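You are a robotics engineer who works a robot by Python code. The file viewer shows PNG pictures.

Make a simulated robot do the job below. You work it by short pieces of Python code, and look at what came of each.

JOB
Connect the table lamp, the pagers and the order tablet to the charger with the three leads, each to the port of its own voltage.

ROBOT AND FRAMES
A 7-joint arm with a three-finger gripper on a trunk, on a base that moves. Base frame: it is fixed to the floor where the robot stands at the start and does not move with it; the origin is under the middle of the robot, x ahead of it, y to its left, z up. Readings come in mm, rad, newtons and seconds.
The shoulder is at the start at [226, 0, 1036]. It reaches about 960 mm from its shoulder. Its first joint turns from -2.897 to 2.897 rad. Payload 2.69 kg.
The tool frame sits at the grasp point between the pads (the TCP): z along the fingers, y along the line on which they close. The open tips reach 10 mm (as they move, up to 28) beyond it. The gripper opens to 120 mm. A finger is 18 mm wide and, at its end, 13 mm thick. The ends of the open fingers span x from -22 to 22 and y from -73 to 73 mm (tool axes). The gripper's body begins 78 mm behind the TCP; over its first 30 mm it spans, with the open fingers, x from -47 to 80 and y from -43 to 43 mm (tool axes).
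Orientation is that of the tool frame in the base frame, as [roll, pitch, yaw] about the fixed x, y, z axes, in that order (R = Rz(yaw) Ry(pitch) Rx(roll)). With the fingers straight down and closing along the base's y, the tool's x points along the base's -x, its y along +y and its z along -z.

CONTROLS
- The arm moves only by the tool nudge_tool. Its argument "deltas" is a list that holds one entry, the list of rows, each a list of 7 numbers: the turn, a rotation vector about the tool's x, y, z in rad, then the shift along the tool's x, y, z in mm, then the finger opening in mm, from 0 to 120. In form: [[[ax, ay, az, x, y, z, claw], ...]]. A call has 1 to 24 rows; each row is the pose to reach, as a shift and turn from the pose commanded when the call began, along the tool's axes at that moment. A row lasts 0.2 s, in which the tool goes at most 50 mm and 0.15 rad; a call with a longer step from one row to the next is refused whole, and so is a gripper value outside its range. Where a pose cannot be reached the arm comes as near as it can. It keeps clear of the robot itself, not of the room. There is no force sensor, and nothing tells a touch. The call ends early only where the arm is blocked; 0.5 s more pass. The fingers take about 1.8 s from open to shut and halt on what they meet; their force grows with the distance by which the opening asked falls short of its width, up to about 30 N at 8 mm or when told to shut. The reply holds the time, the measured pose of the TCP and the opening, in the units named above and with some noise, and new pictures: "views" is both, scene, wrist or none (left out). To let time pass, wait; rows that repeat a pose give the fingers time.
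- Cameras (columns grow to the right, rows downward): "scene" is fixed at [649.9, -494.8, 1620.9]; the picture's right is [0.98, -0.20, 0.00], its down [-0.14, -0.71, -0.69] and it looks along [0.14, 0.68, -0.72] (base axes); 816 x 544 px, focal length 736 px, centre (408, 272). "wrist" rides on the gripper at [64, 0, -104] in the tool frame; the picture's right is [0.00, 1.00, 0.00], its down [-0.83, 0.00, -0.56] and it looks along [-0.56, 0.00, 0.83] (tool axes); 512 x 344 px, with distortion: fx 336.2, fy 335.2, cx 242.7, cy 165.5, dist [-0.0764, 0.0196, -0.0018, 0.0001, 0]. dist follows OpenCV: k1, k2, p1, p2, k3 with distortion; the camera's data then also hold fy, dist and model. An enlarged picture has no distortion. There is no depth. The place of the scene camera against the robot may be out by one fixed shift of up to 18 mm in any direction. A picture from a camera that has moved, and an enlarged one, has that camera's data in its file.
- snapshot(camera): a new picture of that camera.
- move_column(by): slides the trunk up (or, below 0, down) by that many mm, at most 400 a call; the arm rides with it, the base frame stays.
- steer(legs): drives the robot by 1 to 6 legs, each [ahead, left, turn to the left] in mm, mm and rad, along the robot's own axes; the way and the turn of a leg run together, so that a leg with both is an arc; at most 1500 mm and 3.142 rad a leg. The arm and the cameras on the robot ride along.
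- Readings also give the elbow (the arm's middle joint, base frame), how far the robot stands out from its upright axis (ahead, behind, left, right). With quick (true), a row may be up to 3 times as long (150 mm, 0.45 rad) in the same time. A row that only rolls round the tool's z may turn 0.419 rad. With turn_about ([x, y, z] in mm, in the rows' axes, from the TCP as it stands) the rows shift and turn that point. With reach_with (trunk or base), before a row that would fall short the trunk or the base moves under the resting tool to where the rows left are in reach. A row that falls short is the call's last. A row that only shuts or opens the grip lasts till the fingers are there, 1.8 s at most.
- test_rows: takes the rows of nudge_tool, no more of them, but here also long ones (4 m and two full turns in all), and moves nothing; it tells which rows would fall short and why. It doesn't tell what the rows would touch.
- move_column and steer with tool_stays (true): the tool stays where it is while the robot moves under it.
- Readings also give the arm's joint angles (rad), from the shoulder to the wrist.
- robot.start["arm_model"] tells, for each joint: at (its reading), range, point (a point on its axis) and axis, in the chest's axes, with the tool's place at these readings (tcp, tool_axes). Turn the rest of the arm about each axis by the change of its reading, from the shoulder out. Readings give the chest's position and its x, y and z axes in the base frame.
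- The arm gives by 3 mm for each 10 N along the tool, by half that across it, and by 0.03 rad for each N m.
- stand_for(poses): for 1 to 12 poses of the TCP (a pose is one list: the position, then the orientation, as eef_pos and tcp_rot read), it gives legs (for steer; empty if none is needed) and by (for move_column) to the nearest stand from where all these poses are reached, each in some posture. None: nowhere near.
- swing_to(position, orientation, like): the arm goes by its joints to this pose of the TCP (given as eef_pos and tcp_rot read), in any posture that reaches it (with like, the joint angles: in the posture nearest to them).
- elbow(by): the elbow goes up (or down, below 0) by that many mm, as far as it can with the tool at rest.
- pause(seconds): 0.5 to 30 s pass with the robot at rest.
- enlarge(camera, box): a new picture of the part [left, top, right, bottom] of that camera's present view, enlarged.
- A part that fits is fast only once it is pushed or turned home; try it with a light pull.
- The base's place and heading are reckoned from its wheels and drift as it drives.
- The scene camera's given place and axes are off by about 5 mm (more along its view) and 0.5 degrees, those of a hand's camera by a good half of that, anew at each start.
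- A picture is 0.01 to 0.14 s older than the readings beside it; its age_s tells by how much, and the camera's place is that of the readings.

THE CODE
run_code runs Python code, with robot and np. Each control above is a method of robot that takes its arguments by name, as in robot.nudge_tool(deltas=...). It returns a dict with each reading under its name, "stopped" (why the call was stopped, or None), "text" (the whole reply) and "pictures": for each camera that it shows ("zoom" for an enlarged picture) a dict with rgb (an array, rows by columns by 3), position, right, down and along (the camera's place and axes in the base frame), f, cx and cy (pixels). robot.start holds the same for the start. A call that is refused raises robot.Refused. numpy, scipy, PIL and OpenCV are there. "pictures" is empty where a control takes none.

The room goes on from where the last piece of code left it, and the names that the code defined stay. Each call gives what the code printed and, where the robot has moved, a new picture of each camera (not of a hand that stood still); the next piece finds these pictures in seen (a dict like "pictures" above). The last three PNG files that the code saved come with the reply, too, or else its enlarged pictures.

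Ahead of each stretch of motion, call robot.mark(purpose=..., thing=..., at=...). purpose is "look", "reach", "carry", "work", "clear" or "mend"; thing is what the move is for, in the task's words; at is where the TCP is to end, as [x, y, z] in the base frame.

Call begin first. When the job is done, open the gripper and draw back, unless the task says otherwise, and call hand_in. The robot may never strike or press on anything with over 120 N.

Request:
begin()

```text
The code runs in /workdir/runs/start0.
time: 0.0
eef_pos: [506.0, -146.8, 1054.7]
tcp_rot: [-3.14, 0.0, 3.141]
gripper_width: 120.0
joint angles: [1.607, 1.815, -0.929, 2.149, -0.981, 1.934, -2.409]
elbow: [241.5, -344.9, 1143.0]
trunk travel left (down, up): [-613.0, 0.0]
robot x, y, heading: [-2.2, 2.9, 0.001]
stands out: [557.0, 306.0, 306.0, 419.0]
chest position: [126.9, -0.1, 1036.4]
chest axes: [[1.0, 0.0, 0.0], [0.0, 1.0, 0.0], [0.0, 0.0, 1.0]]
at 0 s; pictures: scene, wrist
```

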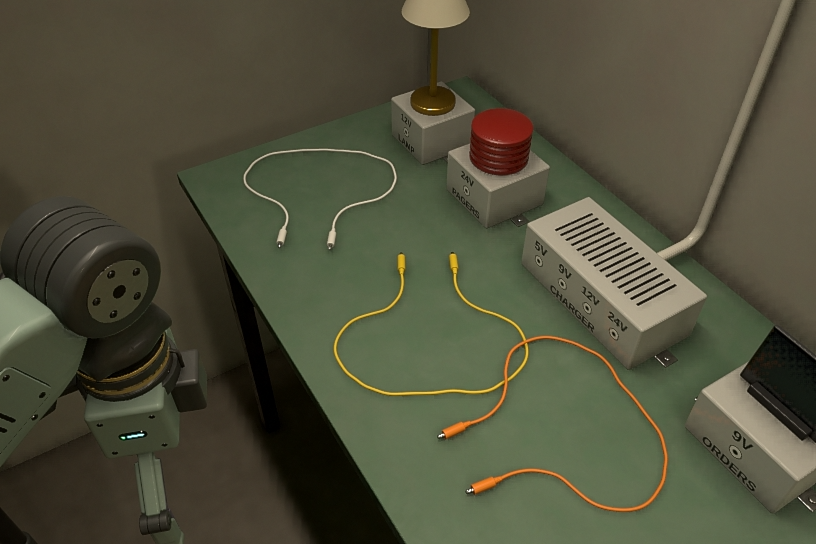

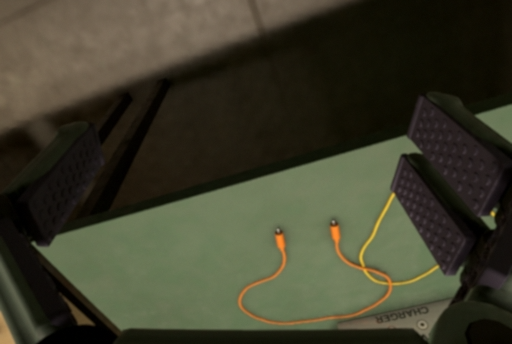

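```python
import json
print({k:v for k,v in robot.start.items() if k not in('pictures',)})
for c,p in robot.start['pictures'].items():
    print(c,{k:(v if k!='rgb' else v.shape) for k,v in p.items()})
from PIL import Image
def enl(cam,box,name=None):
    r=robot.enlarge(camera=cam,box=box)
    p=r['pictures']['zoom']
    if name: Image.fromarray(p['rgb']).save(name)
    return p
z1=enl('scene',[380,70,570,240],'z1.png')
z2=enl('scene',[510,190,720,380],'z2.png')
z3=enl('scene',[650,330,816,530],'z3.png')
for z in (z1,z2,z3): print({k:(v if k!='rgb' else v.shape) for k,v in z.items()})
```

```text
{'stopped': None, 'text': 'time: 0.0\neef_pos: [506.0, -146.8, 1054.7]\ntcp_rot: [-3.14, 0.0, 3.141]\ngripper_width: 120.0\njoint angles: [1.607, 1.815, -0.929, 2.149, -0.981, 1.934, -2.409]\nelbow: [241.5, -344.9, 1143.0]\ntrunk travel left (down, up): [-613.0, 0.0]\nrobot x, y, heading: [-2.2, 2.9, 0.001]\nstands out: [557.0, 306.0, 306.0, 419.0]\nchest position: [126.9, -0.1, 1036.4]\nchest axes: [[1.0, 0.0, 0.0], [0.0, 1.0, 0.0], [0.0, 0.0, 1.0]]', 'time': 0.0, 'eef_pos': [506.0, -146.8, 1054.7], 'tcp_rot': [-3.14, 0.0, 3.141], 'gripper_width': 120.0, 'joint angles': [1.607, 1.815, -0.929, 2.149, -0.981, 1.934, -2.409], 'elbow': [241.5, -344.9, 1143.0], 'trunk travel left (down, up)': [-613.0, 0.0], 'robot x, y, heading': [-2.2, 2.9, 0.001], 'stands out': [557.0, 306.0, 306.0, 419.0], 'chest position': [126.9, -0.1, 1036.4], 'chest axes': [[1.0, 0.0, 0.0], [0.0, 1.0, 0.0], [0.0, 0.0, 1.0]], 'arm_model': {'at': [1.60797, 1.81479, -0.92921, 2.14902, -0.9814, 1.93313, -2.40803], 'range': [[-2.86234, 2.86234], [-1.15192, 2.16421], [-2.56563, 2.56563], [0.03491, 2.56563], [-2.86234, 2.86234], [-2.00713, 2.00713], [-3.00197, 3.00197]], 'point': [[100.0, 0.0, 100.0], [100.0, 0.0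, 0.0], [96.1, -104.7, 26.1], [115.4, -345.1, 107.4], [209.9, -299.4, 166.6], [380.0, -146.1, 253.4], [380.0, -146.1, 183.4]], 'axis': [[0.0, 0.0, -1.0], [-0.9993, 0.0372, 0.0], [-0.0361, -0.9697, 0.2415], [-0.5909, 0.2156, 0.7774], [0.6947, 0.626, 0.3544], [-0.6694, 0.7429, 0.0], [0.0, 0.0, -1.0]], 'slides': [False, False, False, False, False, False, False], 'tcp': [380.0, -146.1, 18.0], 'tool_axes': [[-1.0, 0.0001, 0.0], [0.0001, 1.0, 0.0], [0.0, 0.0, -1.0]]}}
scene {'position': array([ 649.9, -494.8, 1620.9]), 'right': array([ 0.9803, -0.1976,  0.    ]), 'down': array([-0.1428, -0.7083, -0.6913]), 'along': array([ 0.1366,  0.6777, -0.7225]), 'f': 736.5, 'cx': 408.0, 'cy': 272.0, 'age_s': 0.078, 'rgb': (544, 816, 3)}
wrist {'position': array([ 440.9, -146. , 1155.9]), 'right': array([-3.4e-03,  1.0e+00, -1.0e-04]), 'down': array([0.8314, 0.0028, 0.5555]), 'along': array([ 0.5555,  0.0018, -0.8315]), 'f': 336.2, 'cx': 242.7, 'cy': 165.5, 'fy': 335.2, 'dist': array([-0.0764,  0.0196, -0.0018,  0.0001,  0.    ]), 'model': 'radial', 'age_s': 0.04, 'rgb': (344, 512, 3)}
{'position': array([ 649.9, -494.8, 1620.9]), 'right': array([ 0.9803, -0.1976,  0.    ]), 'down': array([-0.1428, -0.7083, -0.6913]), 'along': array([ 0.1366,  0.6777, -0.7225]), 'f': 2356.9, 'cx': 193.6, 'cy': 646.4, 'age_s': 0.078, 'rgb': (544, 816, 3)}
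{'position': array([ 649.9, -494.8, 1620.9]), 'right': array([ 0.9803, -0.1976,  0.    ]), 'down': array([-0.1428, -0.7083, -0.6913]), 'along': array([ 0.1366,  0.6777, -0.7225]), 'f': 2108.8, 'cx': -184.7, 'cy': 234.8, 'age_s': 0.078, 'rgb': (544, 816, 3)}
{'position': array([ 649.9, -494.8, 1620.9]), 'right': array([ 0.9803, -0.1976,  0.    ]), 'down': array([-0.1428, -0.7083, -0.6913]), 'along': array([ 0.1366,  0.6777, -0.7225]), 'f': 2003.4, 'cx': -293.8, 'cy': -157.8, 'age_s': 0.078, 'rgb': (544, 816, 3)}
at 0 s; pictures: z1.png, z2.png, z3.png
```

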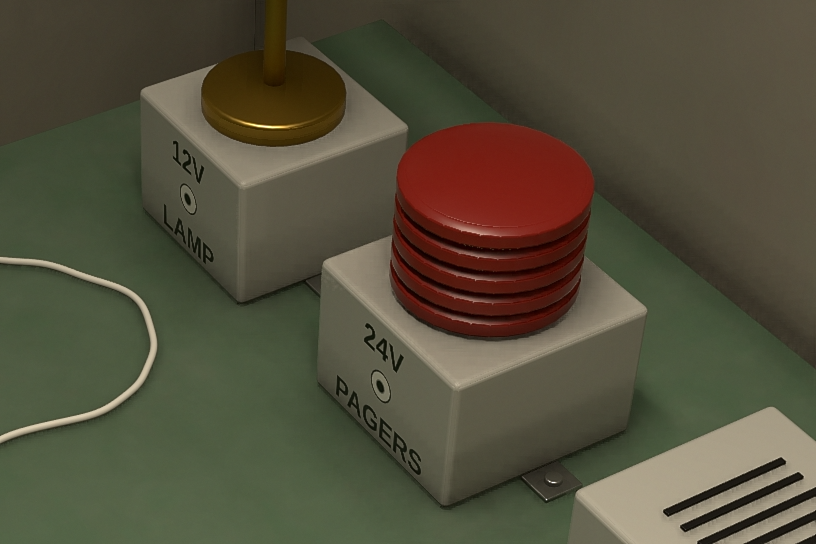

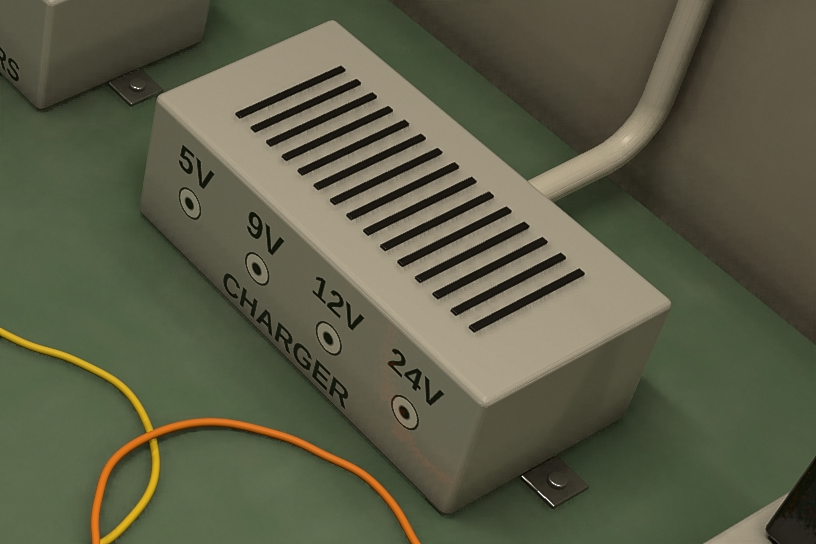

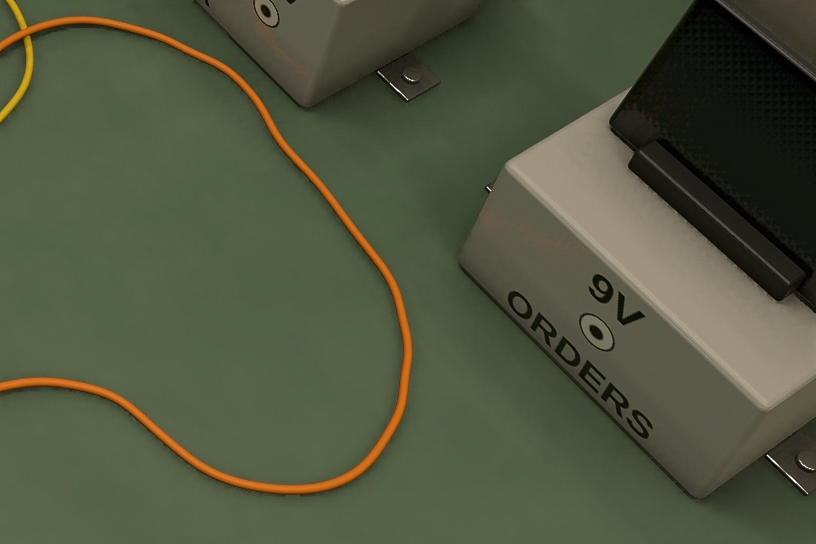

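```python
zw=enl('scene',[250,200,370,280],'z1.png')
zy=enl('scene',[370,230,490,310],'z2.png')
zo=enl('scene',[410,405,560,505],'z3.png')
for z in (zw,zy,zo): print({k:(v if k!='rgb' else v.shape) for k,v in z.items()})
```

```text
{'position': array([ 649.9, -494.8, 1620.9]), 'right': array([ 0.9803, -0.1976,  0.    ]), 'down': array([-0.1428, -0.7083, -0.6913]), 'along': array([ 0.1366,  0.6777, -0.7225]), 'f': 5008.4, 'cx': 1074.4, 'cy': 489.6, 'age_s': 0.078, 'rgb': (544, 816, 3)}
{'position': array([ 649.9, -494.8, 1620.9]), 'right': array([ 0.9803, -0.1976,  0.    ]), 'down': array([-0.1428, -0.7083, -0.6913]), 'along': array([ 0.1366,  0.6777, -0.7225]), 'f': 5008.4, 'cx': 258.4, 'cy': 285.6, 'age_s': 0.078, 'rgb': (544, 816, 3)}
{'position': array([ 649.9, -494.8, 1620.9]), 'right': array([ 0.9803, -0.1976,  0.    ]), 'down': array([-0.1428, -0.7083, -0.6913]), 'along': array([ 0.1366,  0.6777, -0.7225]), 'f': 4006.7, 'cx': -10.9, 'cy': -723.5, 'age_s': 0.078, 'rgb': (544, 816, 3)}
at 0 s; pictures: z1.png, z2.png, z3.png
```

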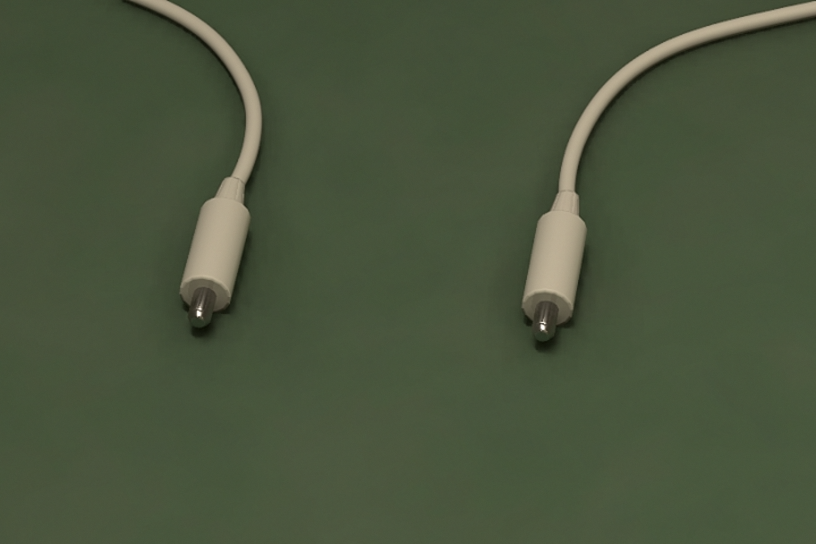

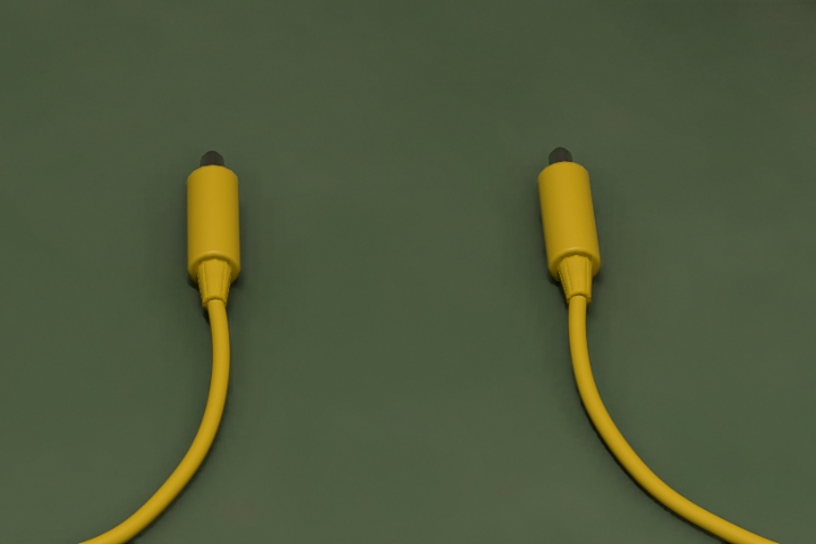

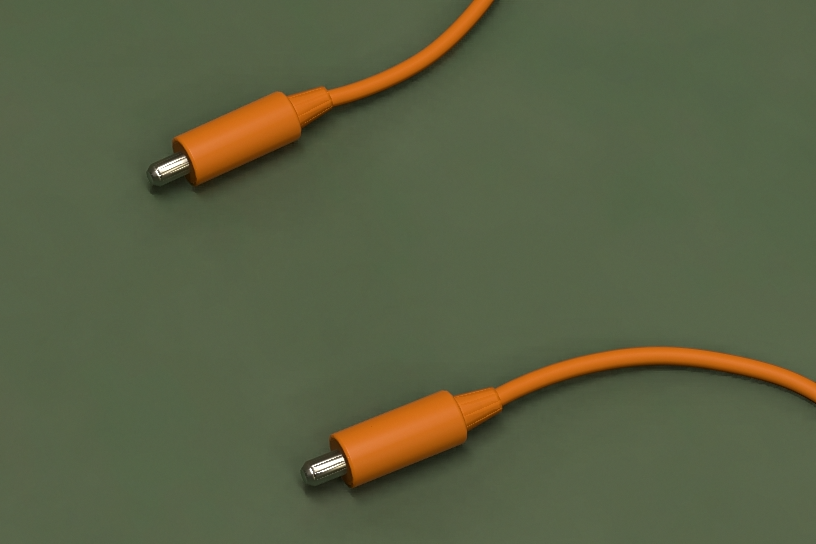

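```python
ww=enl('wrist',[240,195,370,282],'z1.png')
ww2=enl('wrist',[330,270,470,344],'z2.png')
for z in (ww,ww2): print({k:(v if k!='rgb' else v.shape) for k,v in z.items()})
```

```text
{'position': array([ 440.9, -146. , 1155.9]), 'right': array([-3.4e-03,  1.0e+00, -1.0e-04]), 'down': array([0.8314, 0.0028, 0.5555]), 'along': array([ 0.5555,  0.0018, -0.8315]), 'f': 1292.3, 'cx': 11.3, 'cy': -113.9, 'age_s': 0.04, 'rgb': (346, 512, 3)}
{'position': array([ 440.9, -146. , 1155.9]), 'right': array([-3.4e-03,  1.0e+00, -1.0e-04]), 'down': array([0.8314, 0.0028, 0.5555]), 'along': array([ 0.5555,  0.0018, -0.8315]), 'f': 1139.1, 'cx': -299.9, 'cy': -315.1, 'age_s': 0.04, 'rgb': (346, 512, 3)}
at 0 s; pictures: z1.png, z2.png
```

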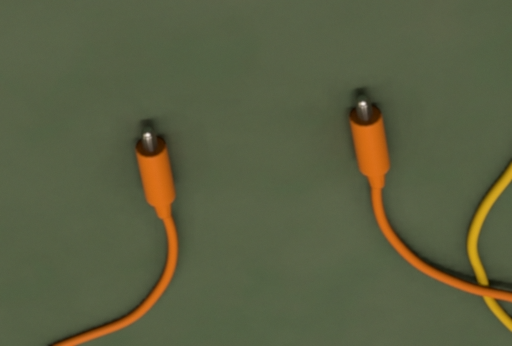

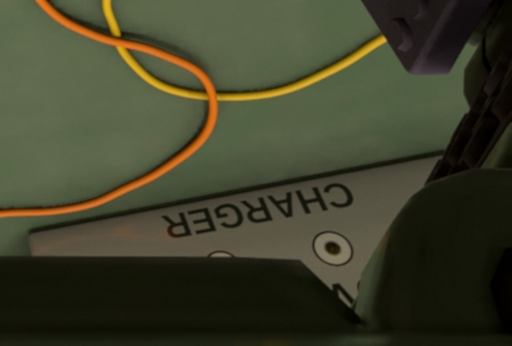

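```python
import cv2
from scipy.spatial.transform import Rotation as Rot
np.set_printoptions(precision=2,suppress=True,linewidth=160)
def ray(p,u,v):
    if 'dist' in p and p.get('dist') is not None:
        K=np.array([[p['f'],0,p['cx']],[0,p['fy'],p['cy']],[0,0,1.]])
        x,y=cv2.undistortPoints(np.array([[[u,v]]],float),K,np.array(p['dist'])).ravel()
    else:
        x=(u-p['cx'])/p['f']; y=(v-p['cy'])/p['f']
    d=np.array(p['along'])+x*np.array(p['right'])+y*np.array(p['down'])
    return np.array(p['position'],float),d/np.linalg.norm(d)
def proj(p,X):
    d=np.array(X,float)-p['position']
    x=d@p['right']/(d@p['along']); y=d@p['down']/(d@p['along'])
    if 'dist' in p and p.get('dist') is not None:
        K=np.array([[p['f'],0,p['cx']],[0,p['fy'],p['cy']],[0,0,1.]])
        uv,_=cv2.projectPoints(np.array([[x,y,1.]]),np.zeros(3),np.zeros(3),K,np.array(p['dist']))
        return uv.ravel()
    return np.array([p['cx']+p['f']*x,p['cy']+p['f']*y])
def tri(*rs):
    A=np.zeros((3,3));b=np.zeros(3)
    for o,d in rs:
        M=np.eye(3)-np.outer(d,d);A+=M;b+=M@o
    X=np.linalg.solve(A,b)
    return X,[float(np.round(np.linalg.norm(np.cross(X-o,d)),2)) for o,d in rs]
def onz(p,u,v,z):
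    o,d=ray(p,u,v);return o+d*(z-o[2])/d[2]
print(tri(ray(zo,331,98),ray(ww,376,186)))
print(tri(ray(zo,500,398),ray(ww,165,216)))
print(tri(ray(zo,149,176),ray(ww,363,98)))
print(tri(ray(zo,303,475),ray(ww,148,129)))
print('cross',tri(ray(z2,152,433),ray(ww2,212,97)))
print('9V',tri(ray(z2,257,268),ray(ww2,333,248)))
print('corner',tri(ray(z2,447,513),ray(ww2,30,231)))
```

```text
(array([834.52,   3.73, 785.75]), [0.23, 0.23])
(array([851.79, -81.  , 786.55]), [0.04, 0.04])
(array([786.63,  -8.64, 785.42]), [0.06, 0.06])
(array([803.06, -90.65, 786.08]), [0.41, 0.41])
cross (array([947.79, 122.33, 782.07]), [0.2, 0.2])
9V (array([1020.9 ,  189.06,  820.38]), [1.12, 1.12])
corner (array([1075.54,   48.66,  779.33]), [0.35, 0.35])
at 0 s; pictures: none, as the robot has not moved
```

```python
ZT=779.5
sc=robot.start['pictures']['scene']
print('charger bottom corners',onz(z2,141,213,ZT),onz(z2,447,514,ZT),onz(z2,622,420,ZT))
for h in (850,855,860,865): print(h,'top',onz(z2,159,96,h),onz(z2,484,405,h),onz(z2,670,303,h),onz(z2,333,20,h))
for n,(u,v) in {'5':(190,203),'9':(257,268),'12':(328,338),'24':(404,412)}.items(): print(n,onz(z2,u,v,820))
print('lamp',onz(z1,188,199,820),onz(z1,143,207,ZT),onz(z1,240,303,ZT))
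print('pager',onz(z1,380,386,820),onz(z1,318,382,ZT),onz(z1,445,506,ZT),onz(z1,627,430,ZT))
print('orders',onz(z3,596,332,820),onz(z3,459,263,ZT),onz(z3,699,499,ZT))
zc=786
print('white L',onz(zw,200,322,zc),onz(zw,205,295,zc),onz(zw,227,210,zc),onz(zw,235,183,zc))
print('white R',onz(zw,544,336,zc),onz(zw,548,309,zc),onz(zw,563,223,zc),onz(zw,567,196,zc))
print('yel L',onz(zy,212,155,zc),onz(zy,212,180,zc),onz(zy,214,267,zc),onz(zy,216,300,zc))
print('yel R',onz(zy,560,151,zc),onz(zy,563,177,zc),onz(zy,574,263,zc),onz(zy,579,297,zc))
print('or up',onz(zo,148,177,zc),onz(zo,184,162,zc),onz(zo,290,114,zc),onz(zo,331,98,zc))
print('or lo',onz(zo,302,475,zc),onz(zo,341,461,zc),onz(zo,456,416,zc),onz(zo,500,398,zc))
print('table',onz(sc,178,174,ZT),onz(sc,404,543,ZT),onz(sc,467,76,ZT),onz(sc,770,322,ZT))
# top-down rectified view
def topview(p,z=ZT,x0=550,x1=1350,y0=-350,y1=950,s=1.0):
    xs=np.arange(x1,x0,-1/s); ys=np.arange(y1,y0,-1/s)
    X,Y=np.meshgrid(xs,ys,indexing='ij')
    D=np.stack([X,Y,np.full_like(X,z)],-1)-p['position']
    w=D@p['along']
    u=p['cx']+p['f']*(D@p['right'])/w; v=p['cy']+p['f']*(D@p['down'])/w
    im=cv2.remap(p['rgb'],u.astype('f4'),v.astype('f4'),cv2.INTER_CUBIC)
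    for x in range(int(np.ceil(x0/100))*100,x1,100):
        r=int((x1-x)*s); cv2.line(im,(0,r),(im.shape[1],r),(90,90,160),1); cv2.putText(im,str(x),(2,r-2),0,0.45,(255,255,255),1)
    for y in range(int(np.ceil(y0/100))*100,y1,100):
        c=int((y1-y)*s); cv2.line(im,(c,0),(c,im.shape[0]),(90,90,160),1); cv2.putText(im,str(y),(c+2,12),0,0.45,(255,255,255),1)
    return im
Image.fromarray(topview(sc)).save('top.png')
```

```text
charger bottom corners [990.39 275.03 779.5 ] [1075.08   47.58  779.5 ] [1186.04   85.22  779.5 ]
850 top [998.08 293.31 850.  ] [1081.69   57.77  850.  ] [1197.71  100.    850.  ] [1113.09  334.33  850.  ]
855 top [995.82 288.2  855.  ] [1078.89   54.19  855.  ] [1194.15   96.14  855.  ] [1110.09  328.95  855.  ]
860 top [993.57 283.09 860.  ] [1076.08   50.61  860.  ] [1190.6    92.28  860.  ] [1107.09  323.57  860.  ]
865 top [991.31 277.98 865.  ] [1073.28   47.02  865.  ] [1187.05   88.43  865.  ] [1104.08  318.19  865.  ]
5 [1001.87  239.96  820.  ]
9 [1020.85  187.91  820.  ]
12 [1039.53  135.26  820.  ]
24 [1058.53   82.87  820.  ]
lamp [868.49 605.93 820.  ] [851.42 658.96 779.5 ] [889.02 556.66 779.5 ]
pager [934.88 422.87 820.  ] [916.51 479.38 779.5 ] [958.23 368.21 779.5 ] [1071.19  407.08  779.5 ]
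orders [1132.39 -120.39  820.  ] [1110.47  -53.91  779.5 ] [1160.14 -186.69  779.5 ]
white L [614.36 383.71 786.  ] [616.27 392.77 786.  ] [623.91 421.61 786.  ] [626.63 430.93 786.  ]
white R [694.14 362.78 786.  ] [696.24 371.74 786.  ] [703.6  400.83 786.  ] [705.8  410.21 786.  ]
yel L [805.44 332.43 786.  ] [803.84 324.23 786.  ] [798.85 296.21 786.  ] [797.28 285.76 786.  ]
yel R [886.49 317.46 786.  ] [885.1  308.86 786.  ] [880.88 280.98 786.  ] [879.39 270.18 786.  ]
or up [786.27  -9.12 786.  ] [795.58  -6.85 786.  ] [823.59   0.95 786.  ] [834.39   3.31 786.  ]
or lo [803.03 -90.15 786.  ] [812.47 -88.6  786.  ] [840.86 -83.09 786.  ] [851.91 -80.77 786.  ]
table [449.02 617.69 779.5 ] [ 717.71 -134.64  779.5 ] [1045.4   833.82  779.5 ] [1315.57   87.5   779.5 ]
at 0 s; pictures: top.png
```

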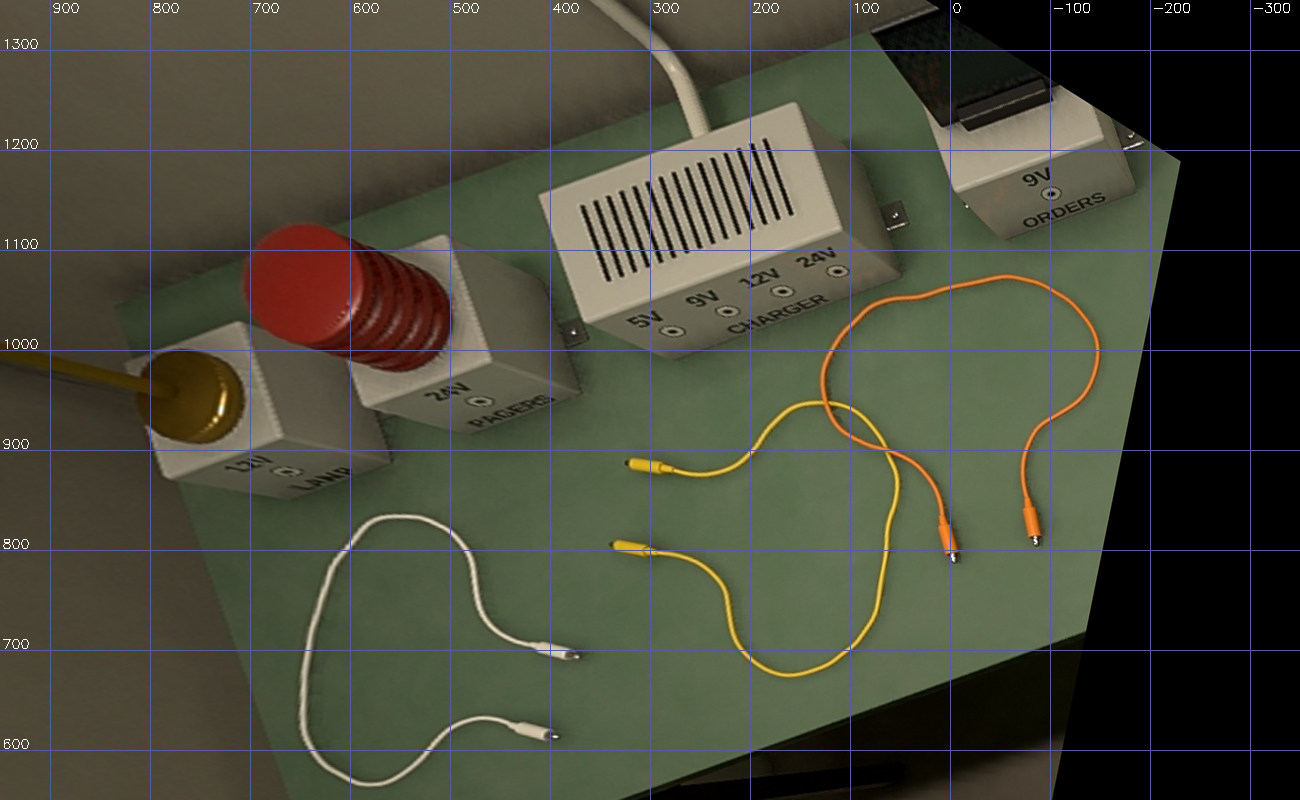

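```python
TH=np.radians(19.83)
U=np.array([np.cos(TH),np.sin(TH),0]);V=np.array([-np.sin(TH),np.cos(TH),0]);Z=np.array([0,0,1.])
def uvz(X): return np.array([X@U,X@V,X[2]])
def xyz(u,v,z): return u*U+v*V+z*Z
def onu(p,a,b,u):
    o,d=ray(p,a,b);return o+d*(u-o@U)/(d@U)
leads={'white':[(284,227),(288,215),(283,205),(268,197),(250,189),(244,177),(251,164),(270,154),(310,149),(350,152),(375,156),(391,163),(396,178),(388,193),(370,201),(350,205),(337,215),(333,229)],
'yellow':[(402,274),(403,288),(397,302),(385,310),(362,315),(345,325),(335,345),(341,366),(365,385),(390,394),(440,392),(480,391),(505,382),(522,366),(528,350),(521,330),(505,318),(480,310),(463,297),(455,275)],
'orange':[(471,423),(490,415),(503,398),(507,365),(514,348),(535,338),(560,339),(598,353),(620,382),(655,425),(666,455),(662,485),(645,505),(620,510),(590,500),(565,481),(540,470),(520,471),(502,478)]}
for k,pts in leads.items():
    P=np.array([onz(sc,a,b,782) for a,b in pts]); print(k,np.linalg.norm(np.diff(P,axis=0),axis=1).sum())
print('pager top corners',[uvz(onz(z1,a,b,863)) for a,b in [(322,263),(457,388),(646,311)]])
for u in (1075,1083):
    c=onu(z1,496,179,u); print('stack top',uvz(c),98*((c-z1['position'])@z1['along'])/z1['f'])
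    c=onu(z1,485,281,u); print('stack bottom',uvz(c),95*((c-z1['position'])@z1['along'])/z1['f'])
print('lamp top corners',[uvz(onz(z1,a,b,863)) for a,b in [(141,92),(243,186),(407,128),(305,39)]])
c=onu(sc,436,10,1082); print('shade',uvz(c),33*((c-sc['position'])@sc['along'])/sc['f'])
print('orders top',[uvz(onz(z3,a,b,863)) for a,b in [(506,163),(767,410),(630,166),(782,299)]])
enl('scene',[370,0,520,130],'z1.png');enl('scene',[0,300,260,544],'z2.png');enl('scene',[690,300,816,470],'z3.png')
```

```text
white 719.2778758651662
yellow 734.9318559193249
orange 725.3862533429141
pager top corners [array([1022.36,  138.31,  863.  ]), array([1023.66,   18.38,  863.  ]), array([1142.79,   17.89,  863.  ])]
stack top [1075.     67.56  939.35] 48.40691283274645
stack bottom [1075.    67.3  876.8] 48.74040427541298
stack top [1083.     77.1   930.71] 49.02015517433412
stack bottom [1083.     76.84  867.37] 49.35787144897675
lamp top corners [array([1022.11,  326.72,  863.  ]), array([1023.42,  218.46,  863.  ]), array([1132.02,  217.7 ,  863.  ]), array([1133.21,  324.76,  863.  ])]
shade [1082.    277.91 1040.38] 54.57661055045641
orders top [array([1025.49, -426.44,  863.  ]), array([1025.31, -569.11,  863.  ]), array([1072.35, -456.75,  863.  ]), array([1074.01, -537.89,  863.  ])]
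at 0 s; pictures: z1.png, z2.png, z3.png
```

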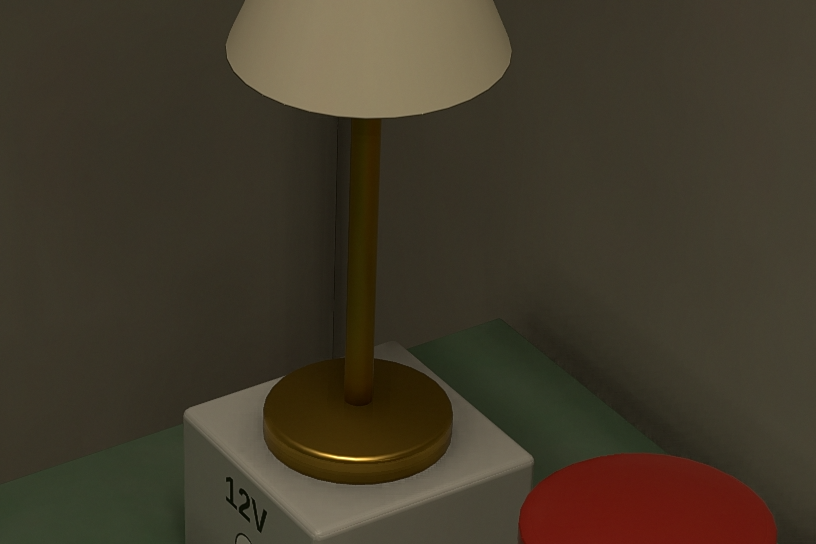

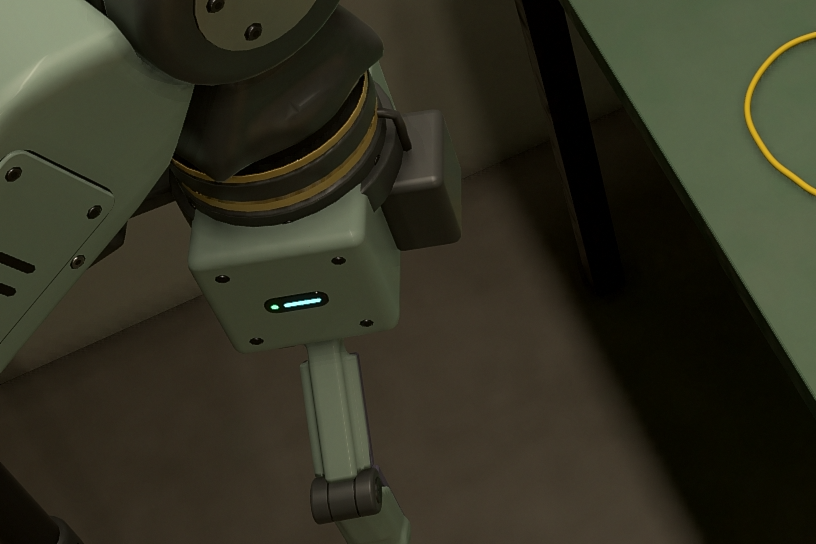

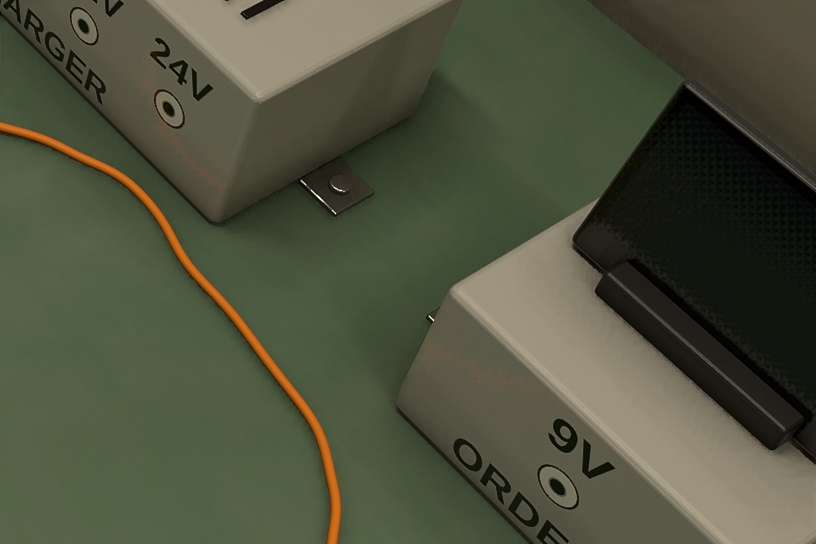

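```python
fL=enl('wrist',[0,100,200,290],'z1.png');fR=enl('wrist',[330,80,512,290],'z2.png')
def Rtool(psi,roll=0,pitch=0):
    # psi: heading of pin (tool -x) in base frame; roll>0 leans the hand to the right about the pin; pitch>0 leans it back
    R0=np.array([[-1,0,0],[0,1,0],[0,0,-1.]])
    return Rot.from_euler('z',psi).as_matrix()@Rot.from_euler('x',roll).as_matrix()@Rot.from_euler('y',-pitch).as_matrix()@R0
def rpy(R): return [float(a) for a in Rot.from_matrix(R).as_euler('xyz')]
poses=[list(map(float,xyz(1000,v,842)))+rpy(Rtool(TH)) for v in (275,81,-170,-225,-281,-497)]
poses+=[[618,400,808]+rpy(Rtool(np.radians(-104))),[820,0,808]+rpy(Rtool(np.radians(196)))]
r=robot.stand_for(poses=poses);print(r)
r=robot.test_rows(deltas=[[[0,0,0,-100,0,0,120],[0,0,0,-200,0,100,120],[0,0,1,-300,0,200,120],[0,0,2,-600,0,200,120]]]);print(r)
```

```text
{'stopped': None, 'text': 'legs: [[375.0, 150.0, 0.0]]\nby: -100.0', 'legs': [[375.0, 150.0, 0.0]], 'by': -100.0, 'pictures': {}}
{'stopped': None, 'text': 'would fall short: row 4 (row 4: the arm is stretched; short by 172.0 mm and 0.576 rad; no clear posture reaches the last pose from here; it does with the base 300.0 mm ahead and 0.0 to the left; with reach_with the robot looks for a place from which the rows are in reach)', 'would fall short': 'row 4 (row 4: the arm is stretched; short by 172.0 mm and 0.576 rad; no clear posture reaches the last pose from here; it does with the base 300.0 mm ahead and 0.0 to the left; with reach_with the robot looks for a place from which the rows are in reach)', 'pictures': {}}
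at 0 s; pictures: scene, wrist, z1.png, z2.png
```

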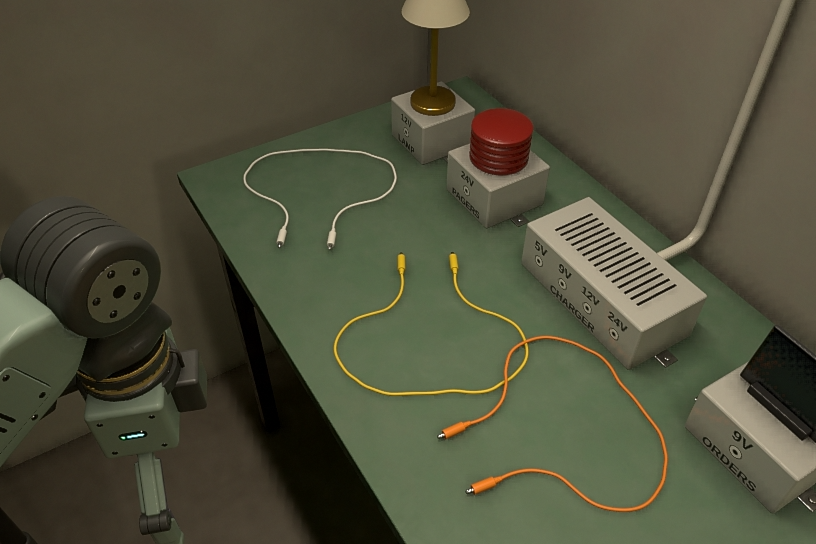

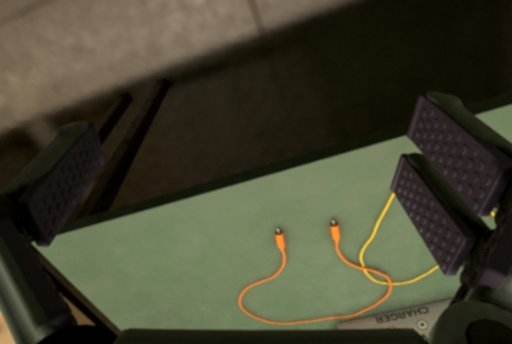

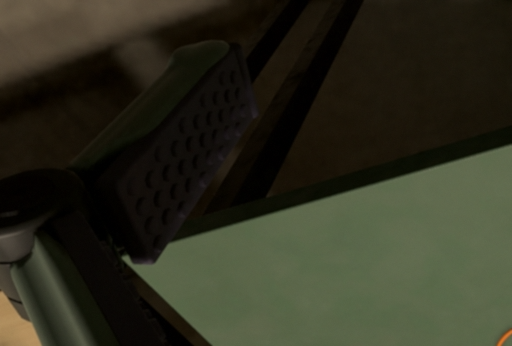

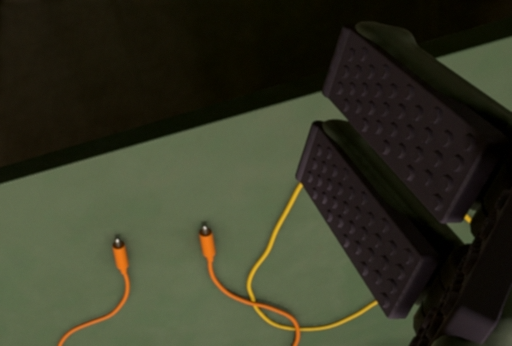

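```python
am=robot.start['arm_model']
AT=np.array(am['at']);RNG=np.array(am['range']);PT=np.array(am['point']);AX=np.array(am['axis']);AX/=np.linalg.norm(AX,axis=1)[:,None]
TCP0=np.array(am['tcp']);TR0=np.array(am['tool_axes']).T
def fk(q):
    R=np.eye(3);t=np.zeros(3);pts=[];axs=[]
    for i in range(7):
        p=R@PT[i]+t;a=R@AX[i];pts.append(p);axs.append(a)
        Ri=Rot.from_rotvec(a*(q[i]-AT[i])).as_matrix()
        R=Ri@R;t=Ri@(t-p)+p
    return R@TCP0+t,R@TR0,np.array(pts),np.array(axs)
def swivel(pts):
    s,e,w=pts[1],pts[3],pts[5];n=(w-s)/np.linalg.norm(w-s)
    up=Z-n*(n@Z);up/=np.linalg.norm(up);rt=np.cross(n,up)
    return np.arctan2((e-s)@rt,(e-s)@up)   # >0: elbow to the right
def ik(p,R,sw,q0,it=60):
    q=np.array(q0,float)
    for k in range(it):
        x,Rx,pts,axs=fk(q)
        s=swivel(pts)
        e=np.r_[(p-x)/300,Rot.from_matrix(R@Rx.T).as_rotvec(),sw-s]
        if np.linalg.norm(e)<1e-4:return q,True
        J=np.zeros((7,7));J[:3]=np.cross(axs,x-pts).T/300;J[3:6]=axs.T
        for i in range(4):
            qq=q.copy();qq[i]+=1e-4;J[6,i]=(swivel(fk(qq)[2])-s)/1e-4
        dq=np.linalg.solve(J.T@J+1e-4*np.eye(7),J.T@e);m=np.abs(dq).max()
        q+=dq*min(1,0.4/m)
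    return q,False
print('start swivel',np.degrees(swivel(fk(AT)[2])))
# pad corners in the tool frame
R_s=Rot.from_euler('xyz',robot.start['tcp_rot']).as_matrix();p_s=np.array(robot.start['eef_pos'])
def ony(p,a,b,y,Rt,pt):
    o,d=ray(p,a,b);o=Rt.T@(o-pt);d=Rt.T@d;return o+d*(y-o[1])/d[1]
print([ony(fL,a,b,-60,R_s,p_s) for a,b in [(240,44),(258,113),(156,262),(118,180)]])
print([ony(fR,a,b,60,R_s,p_s) for a,b in [(343,28),(322,91),(443,222),(483,143),(313,122),(296,177),(387,316),(421,256)]])
print('table corner',uvz(onz(robot.start['pictures']['wrist'],50,235,ZT)),uvz(onz(sc,178,174,ZT)))
def solve_stage(su,sv,P,psi,roll,sw,sz=1036,seed=None):
    # chest frame aligned with the table; shoulder at su,sv
    R=Rtool(np.radians(psi),np.radians(roll));p=np.array(P,float)-22*R[:,2]-np.array([su-100,sv,sz])
    az=np.arctan2(p[1],p[0]-100)
    q0=np.array([-az+np.radians(sw)*0.7,1.1,-np.radians(sw)*0.7,1.6,-np.radians(sw)*.7,1.1,0]) if seed is None else seed
    q,ok=ik(p,R,np.radians(sw),q0)
    q[6]=(q[6]+np.pi)%(2*np.pi)-np.pi
    return q,ok
su,sv=510,-130
for name,P,psi,rolls in [('B',(746,-361,786),171,[0]),('orders',(1000,-497,820),0,[0,-30]),('A',(760,-277,786),176,[0]),('9V',(1000,-170,820),0,[0,20]),('Y2',(928,-25,786),61,[0]),('24V',(1000,-281,820),0,[0]),('Y1',(856,12,786),60,[0]),('pag',(1000,81,820),0,[45]),('W2',(795,135,786),-124,[0]),('lamp',(1000,275,820),0,[40]),('W1',(726,181,786),-125,[0]),('12V',(1000,-225,820),0,[0,-20])]:
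    for roll in rolls:
        for sw in (-20,10,40,70):
            q,ok=solve_stage(su,sv,P,psi,roll,sw);print(name,roll,sw,q,ok,'margin %.2f'%np.min(np.minimum(q-RNG[:,0],RNG[:,1]-q)))
```

```text
start swivel 94.72139859101532
[array([  3.38, -60.  ,  21.99]), array([-15.72, -60.  ,  21.63]), array([-13.72, -60.  , -29.49]), array([  5.03, -60.  , -29.43])]
[array([23.63, 60.  ,  3.26]), array([ 8.42, 60.  ,  3.64]), array([  9.56,  60.  , -40.88]), array([ 24.03,  60.  , -40.4 ]), array([ 0.35, 60.  ,  3.3 ]), array([-15.81,  60.  ,   3.09]), array([-14.14,  60.  , -40.06]), array([  1.52,  60.  , -40.32])]
table corner [ 625.45 -710.53  779.5 ] [631.93 428.74 779.5 ]
B 0 -20 [ 0.03  2.65  2.33  2.39  0.75  0.53 -1.31] True margin -0.49
B 0 10 [ 1.21  2.75 -2.67  2.39 -0.43  0.43 -0.22] True margin -0.58
B 0 40 [ 1.81  2.38 -1.96  2.39 -1.13  0.79  0.38] True margin -0.21
B 0 70 [ 1.95  1.9  -1.68  2.39 -1.42  1.26  0.55] True margin 0.18
orders 0 -20 [ 0.47  2.07 -0.4  -0.92  3.52  1.21  2.34] True margin -0.96
orders 0 10 [ 0.78  2.28 -2.91  1.31  2.93  5.29 -0.52] True margin -3.28
orders 0 40 [ 0.96  1.98  0.78 -0.92 -3.87  1.29  2.8 ] True margin -1.01
orders 0 70 [ 1.28  1.84 -1.81  1.31 -1.25  1.42  3.12] True margin -0.12
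orders -30 -20 [ 0.1   2.34  2.65  1.63 -0.24  0.56  2.91] True margin -0.17
orders -30 10 [ 0.64  2.38 -2.89  1.63  2.14  5.5   0.27] True margin -3.49
orders -30 40 [ 1.06  2.17 -2.25  1.63 -1.45  1.14 -2.71] True margin -0.01
orders -30 70 [ 1.24  1.83 -1.81  1.63 -1.81  1.52 -2.74] True margin 0.26
A 0 -20 [-0.32  2.69  2.23  2.51  0.83  0.48 -1.24] True margin -0.53
A 0 10 [ 1.06  2.81 -2.59  2.51 -0.48  0.38 -0.  ] True margin -0.64
A 0 40 [ 1.66  2.4  -1.89  2.51 -1.18  0.77  0.62] True margin -0.23
A 0 70 [ 1.78  1.91 -1.66  2.51 -1.43  1.25  0.77] True margin 0.05
9V 0 -20 [-0.38  2.49  2.54  1.84  0.49  0.81  2.67] True margin -0.33
9V 0 10 [ 0.33  2.55 -2.83  1.84 -0.26  0.75 -3.02] True margin -0.39
9V 0 40 [ 0.83  2.29 -2.13  1.84 -0.88  0.98 -2.56] True margin -0.12
9V 0 70 [ 0.99  1.9  -1.72  1.84 -1.29  1.35 -2.35] True margin 0.27
9V 20 -20 [-0.17  2.44  2.59  1.78  0.82  1.04  2.3 ] True margin -0.27
9V 20 10 [ 0.48  2.49 -2.85  1.78  0.22  0.83  2.74] True margin -0.33
9V 20 40 [ 0.95  2.25 -2.17  1.78 -0.47  0.88 -3.  ] True margin -0.08
9V 20 70 [ 1.13  1.87 -1.76  1.78 -0.99  1.15 -2.65] True margin 0.29
Y2 0 -20 [-0.78  2.52  2.51  2.06  0.6   0.65  1.82] True margin -0.36
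Y2 0 10 [ 0.04  2.59 -2.8   2.06 -0.32  0.58  2.6 ] True margin -0.43
Y2 0 40 [ 0.58  2.3  -2.1   2.06 -1.    0.87  3.13] True margin -0.13
Y2 0 70 [ 0.76  1.88 -1.74  2.06 -1.37  1.28 -2.96] True margin 0.04
24V 0 -20 [-0.13  2.45  2.58  1.76  0.48  0.84  2.48] True margin -0.29
24V 0 10 [ 0.53  2.51 -2.84  1.76 -0.25  0.79  3.03] True margin -0.34
24V 0 40 [ 1.    2.26 -2.16  1.76 -0.86  1.01 -2.82] True margin -0.10
24V 0 70 [ 1.16  1.89 -1.74  1.76 -1.28  1.36 -2.61] True margin 0.27
Y1 0 -20 [-1.03  2.6   2.42  2.25  0.68  0.58  1.88] True margin -0.43
Y1 0 10 [-0.03  2.68 -2.74  2.25 -0.37  0.5   2.82] True margin -0.52
Y1 0 40 [ 0.56  2.35 -2.02  2.25 -1.07  0.82 -2.88] True margin -0.18
Y1 0 70 [ 0.72  1.89 -1.71  2.25 -1.4   1.27 -2.7 ] True margin 0.27
pag 45 -20 [-0.45  2.35  2.64  1.84  1.37  1.17  2.23] True margin -0.19
pag 45 10 [ 0.15  2.4  -2.88  1.84  0.94  0.79  2.43] True margin -0.32
pag 45 40 [ 0.61  2.17 -2.25  1.84  0.17  0.57  3.  ] True margin -0.01
pag 45 70 [ 0.82  1.8  -1.84  1.84 -0.72  0.69 -2.59] True margin 0.36
W2 0 -20 [-1.36  2.58  2.44  2.2   0.66  0.59 -0.8 ] True margin -0.42
W2 0 10 [-0.41  2.66 -2.76  2.2  -0.36  0.52  0.09] True margin -0.50
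W2 0 40 [ 0.17  2.33 -2.05  2.2  -1.06  0.83  0.66] True margin -0.17
W2 0 70 [ 0.33  1.89 -1.72  2.2  -1.39  1.27  0.84] True margin 0.27
lamp 40 -20 [-0.69  2.11 -0.41 -1.24  1.28  5.29 -0.29] True margin -3.29
lamp 40 10 [-0.28  2.33 -2.9   1.63  0.89  0.6   2.84] True margin -0.33
lamp 40 40 [ 0.13  2.13 -2.28  1.63 -0.1   0.44 -2.73] True margin 0.03
lamp 40 70 [ 0.32  1.8  -1.84  1.63 -1.    0.65 -2.1 ] True margin 0.37
W1 0 -20 [-1.59  2.59  2.43  2.24  0.67  0.58 -0.59] True margin -0.43
W1 0 10 [-0.61  2.68 -2.74  2.24 -0.37  0.5   0.33] True margin -0.51
W1 0 40 [-0.03  2.34 -2.03  2.24 -1.07  0.82  0.91] True margin -0.18
W1 0 70 [ 0.13  1.89 -1.71  2.24 -1.39  1.27  1.09] True margin 0.27
12V 0 -20 [-0.26  2.48  2.56  1.81  0.49  0.82  2.57] True margin -0.31
12V 0 10 [ 0.43  2.54 -2.83  1.81 -0.25  0.77 -3.14] True margin -0.37
12V 0 40 [ 0.92  2.28 -2.14  1.81 -0.87  0.99 -2.68] True margin -0.12
12V 0 70 [ 1.08  1.9  -1.73  1.81 -1.28  1.35 -2.48] True margin 0.27
12V -20 -20 [-0.44  2.47  2.56  1.85 -0.    0.69  3.11] True margin -0.30
12V -20 10 [ 0.26  2.53 -2.84  1.85 -0.73  0.85 -2.61] True margin -0.36
12V -20 40 [ 0.75  2.27 -2.15  1.85 -1.2   1.19 -2.33] True margin -0.10
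12V -20 70 [ 0.92  1.88 -1.74  1.85 -1.54  1.6  -2.25] True margin 0.28
at 0 s; pictures: none, as the robot has not moved
```

```python
stages=[('B',(746,-361,786),171,0),('orders',(1000,-497,820),0,0),('orders-15',(1000,-497,820),0,-15),('A',(760,-277,786),176,0),('9V',(1000,-170,820),0,0),('Y2',(928,-25,786),61,0),('24V',(1000,-281,820),0,0),('Y1',(856,12,786),60,0),('pag',(1000,81,820),0,45),('W2',(795,135,786),-124,0),('lamp',(1000,275,820),0,40),('W1',(726,181,786),-125,0),('12V',(1000,-225,820),0,0)]
for su,sv in [(470,-200),(450,-250),(460,-280),(430,-230)]:
    out=[]
    for name,P,psi,roll in stages:
        R=Rtool(np.radians(psi),np.radians(roll));p=np.array(P,float)-22*R[:,2]-np.array([su-100,sv,1036])
        az=np.arctan2(p[1],p[0]-100)
        q,ok=solve_stage(su,sv,P,psi,roll,80,seed=np.array([-az+0.8,1.7,-1.6,1.7,-1.3,1.3,0]))
        out.append('%s q4=%.2f q7=%.2f%s'%(name,q[3],q[6],'' if ok else '!'))
    print(su,sv,' | '.join(out))
def gam(a,g=0.45): return (255*(a/255.)**g).astype('u1')
Image.fromarray(gam(robot.start['pictures']['wrist']['rgb'])).resize((1024,688)).save('a.png')
Image.fromarray(gam(sc['rgb'])).save('b.png')
```

```text
470 -200 B q4=2.42 q7=0.83 | orders q4=1.34 q7=-3.00 | orders-15 q4=1.48 q7=-2.81 | A q4=2.48 q7=1.04 | 9V q4=1.68 q7=-2.26 | Y2 q4=1.85 q7=-2.93 | 24V q4=1.66 q7=-2.48 | Y1 q4=2.03 q7=-2.68 | pag q4=1.65 q7=-2.41 | W2 q4=1.93 q7=0.78 | lamp q4=1.31 q7=-2.12 | W1 q4=1.96 q7=0.99 | 12V q4=1.68 q7=-2.36
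450 -250 B q4=2.43 q7=1.01 | orders q4=1.36 q7=-2.89 | orders-15 q4=1.48 q7=-2.73 | A q4=2.45 q7=1.20 | 9V q4=1.58 q7=-2.22 | Y2 q4=1.70 q7=-2.93 | 24V q4=1.60 q7=-2.41 | Y1 q4=1.87 q7=-2.69 | pag q4=1.52 q7=-2.39 | W2 q4=1.74 q7=0.73 | lamp q4=1.06 q7=-2.21 | W1 q4=1.77 q7=0.91 | 12V q4=1.60 q7=-2.31
460 -280 B q4=2.49 q7=1.12 | orders q4=1.46 q7=-2.81 | orders-15 q4=1.56 q7=-2.64 | A q4=2.48 q7=1.31 | 9V q4=1.60 q7=-2.15 | Y2 q4=1.68 q7=-2.88 | 24V q4=1.65 q7=-2.33 | Y1 q4=1.84 q7=-2.64 | pag q4=1.52 q7=-2.32 | W2 q4=1.68 q7=0.74 | lamp q4=1.00 q7=-2.19 | W1 q4=1.68 q7=0.92 | 12V q4=1.63 q7=-2.24
430 -230 B q4=2.35 q7=0.93 | orders q4=1.22 q7=-2.98 | orders-15 q4=1.36 q7=-2.81 | A q4=2.38 q7=1.11 | 9V q4=1.50 q7=-2.30 | Y2 q4=1.66 q7=-3.00 | 24V q4=1.51 q7=-2.49 | Y1 q4=1.85 q7=-2.76 | pag q4=1.45 q7=-2.48 | W2 q4=1.75 q7=0.67 | lamp q4=1.01 q7=-2.28 | W1 q4=1.79 q7=0.87 | 12V q4=1.52 q7=-2.39
at 0 s; pictures: a.png, b.png
```

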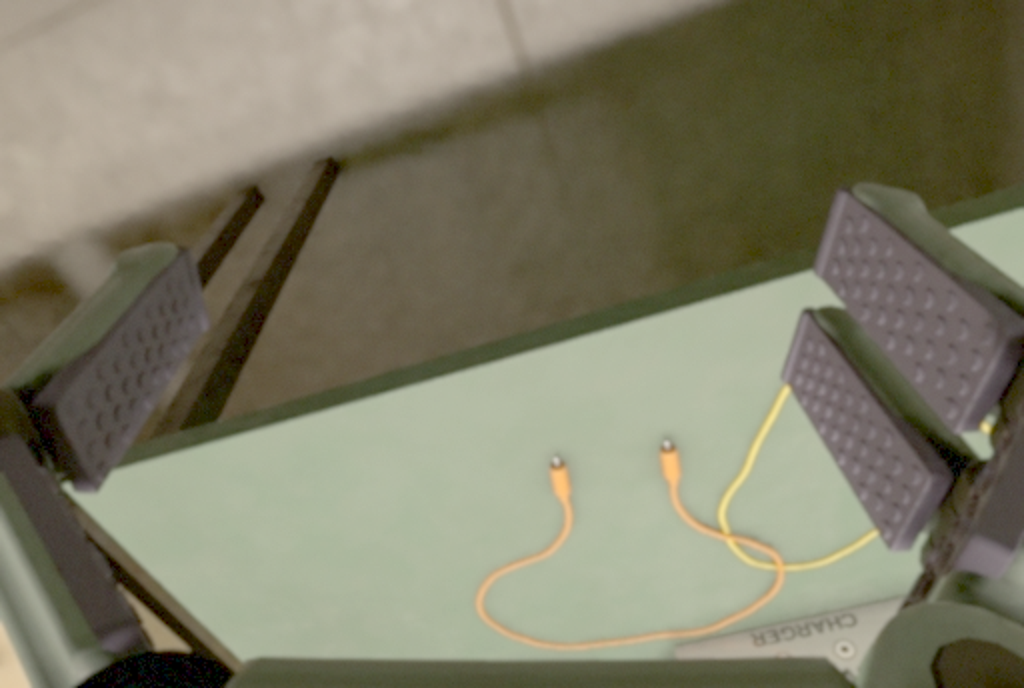

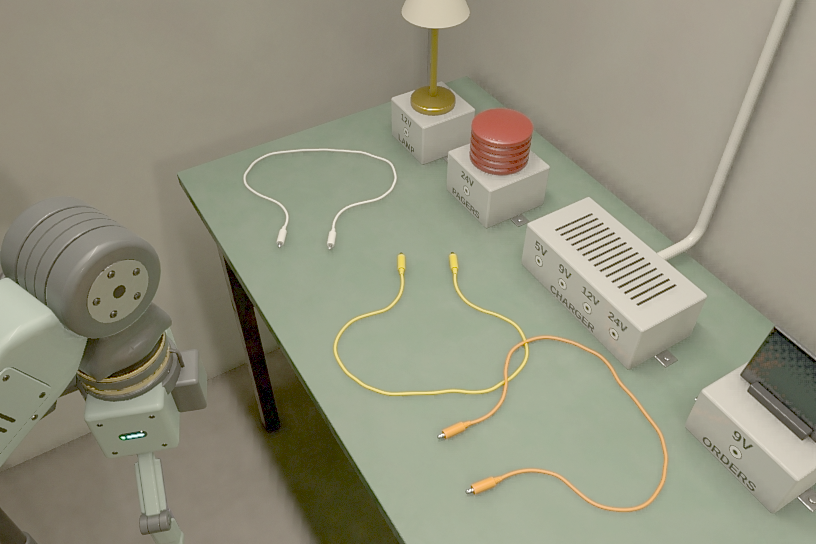

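```python
def state(r):
    return dict(p=np.array(r['eef_pos'],float),R=Rot.from_euler('xyz',r['tcp_rot']).as_matrix(),w=r['gripper_width'],q=np.array(r['joint angles']))
def zoomw(box,cam='wrist'):
    r=robot.enlarge(camera=cam,box=[int(round(b)) for b in box]);p=r['pictures']['zoom'];p['reply']={k:v for k,v in r.items() if k!='pictures'};return p
def save(p,name,g=0.6,s=2):
    a=p['rgb'] if isinstance(p,dict) else p
    a=cv2.resize(gam(a,g),None,fx=s,fy=s,interpolation=cv2.INTER_CUBIC);Image.fromarray(a).save(name)
pL=zoomw([15,110,165,255]);pR=zoomw([370,80,512,225]);pR2=zoomw([370,140,512,285])
print(pL['reply'])
for p in (pL,pR,pR2): print({k:(v if k!='rgb' else v.shape) for k,v in p.items() if k!='reply'})
save(pL,'a.png',.45);save(pR,'b.png',.45);save(pR2,'c.png',.45)
S0={}
for n,(a,b) in {'lamp':(406,133),'pag':(466,190),'5':(539,261),'9':(562,284),'12':(587,308),'24':(614,334),'ord':(736,452),'W1':(281,238),'W2':(331,240),'Y1':(402,262),'Y2':(453,262),'A':(455,430),'B':(484,486)}.items():
    S0[n]=zoomw([a-54,b-36,a+54,b+36],'scene')
```

```text
{'stopped': None, 'text': '2.29 times; it has an f, cx and cy of its own', '2.29 times; it has an f, cx and cy of its own': ''}
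{'position': array([ 440.9, -146. , 1155.9]), 'right': array([-0.,  1., -0.]), 'down': array([0.83, 0.  , 0.56]), 'along': array([ 0.56,  0.  , -0.83]), 'f': 769.4, 'cx': 616.3, 'cy': 131.1, 'age_s': 0.04, 'rgb': (346, 512, 3)}
{'position': array([ 440.9, -146. , 1155.9]), 'right': array([-0.,  1., -0.]), 'down': array([0.83, 0.  , 0.56]), 'along': array([ 0.56,  0.  , -0.83]), 'f': 762.1, 'cx': -142.9, 'cy': 202.7, 'age_s': 0.04, 'rgb': (346, 512, 3)}
{'position': array([ 440.9, -146. , 1155.9]), 'right': array([-0.,  1., -0.]), 'down': array([0.83, 0.  , 0.56]), 'along': array([ 0.56,  0.  , -0.83]), 'f': 758.1, 'cx': -139.4, 'cy': 59.1, 'age_s': 0.04, 'rgb': (346, 512, 3)}
at 0 s; pictures: a.png, b.png, c.png
```

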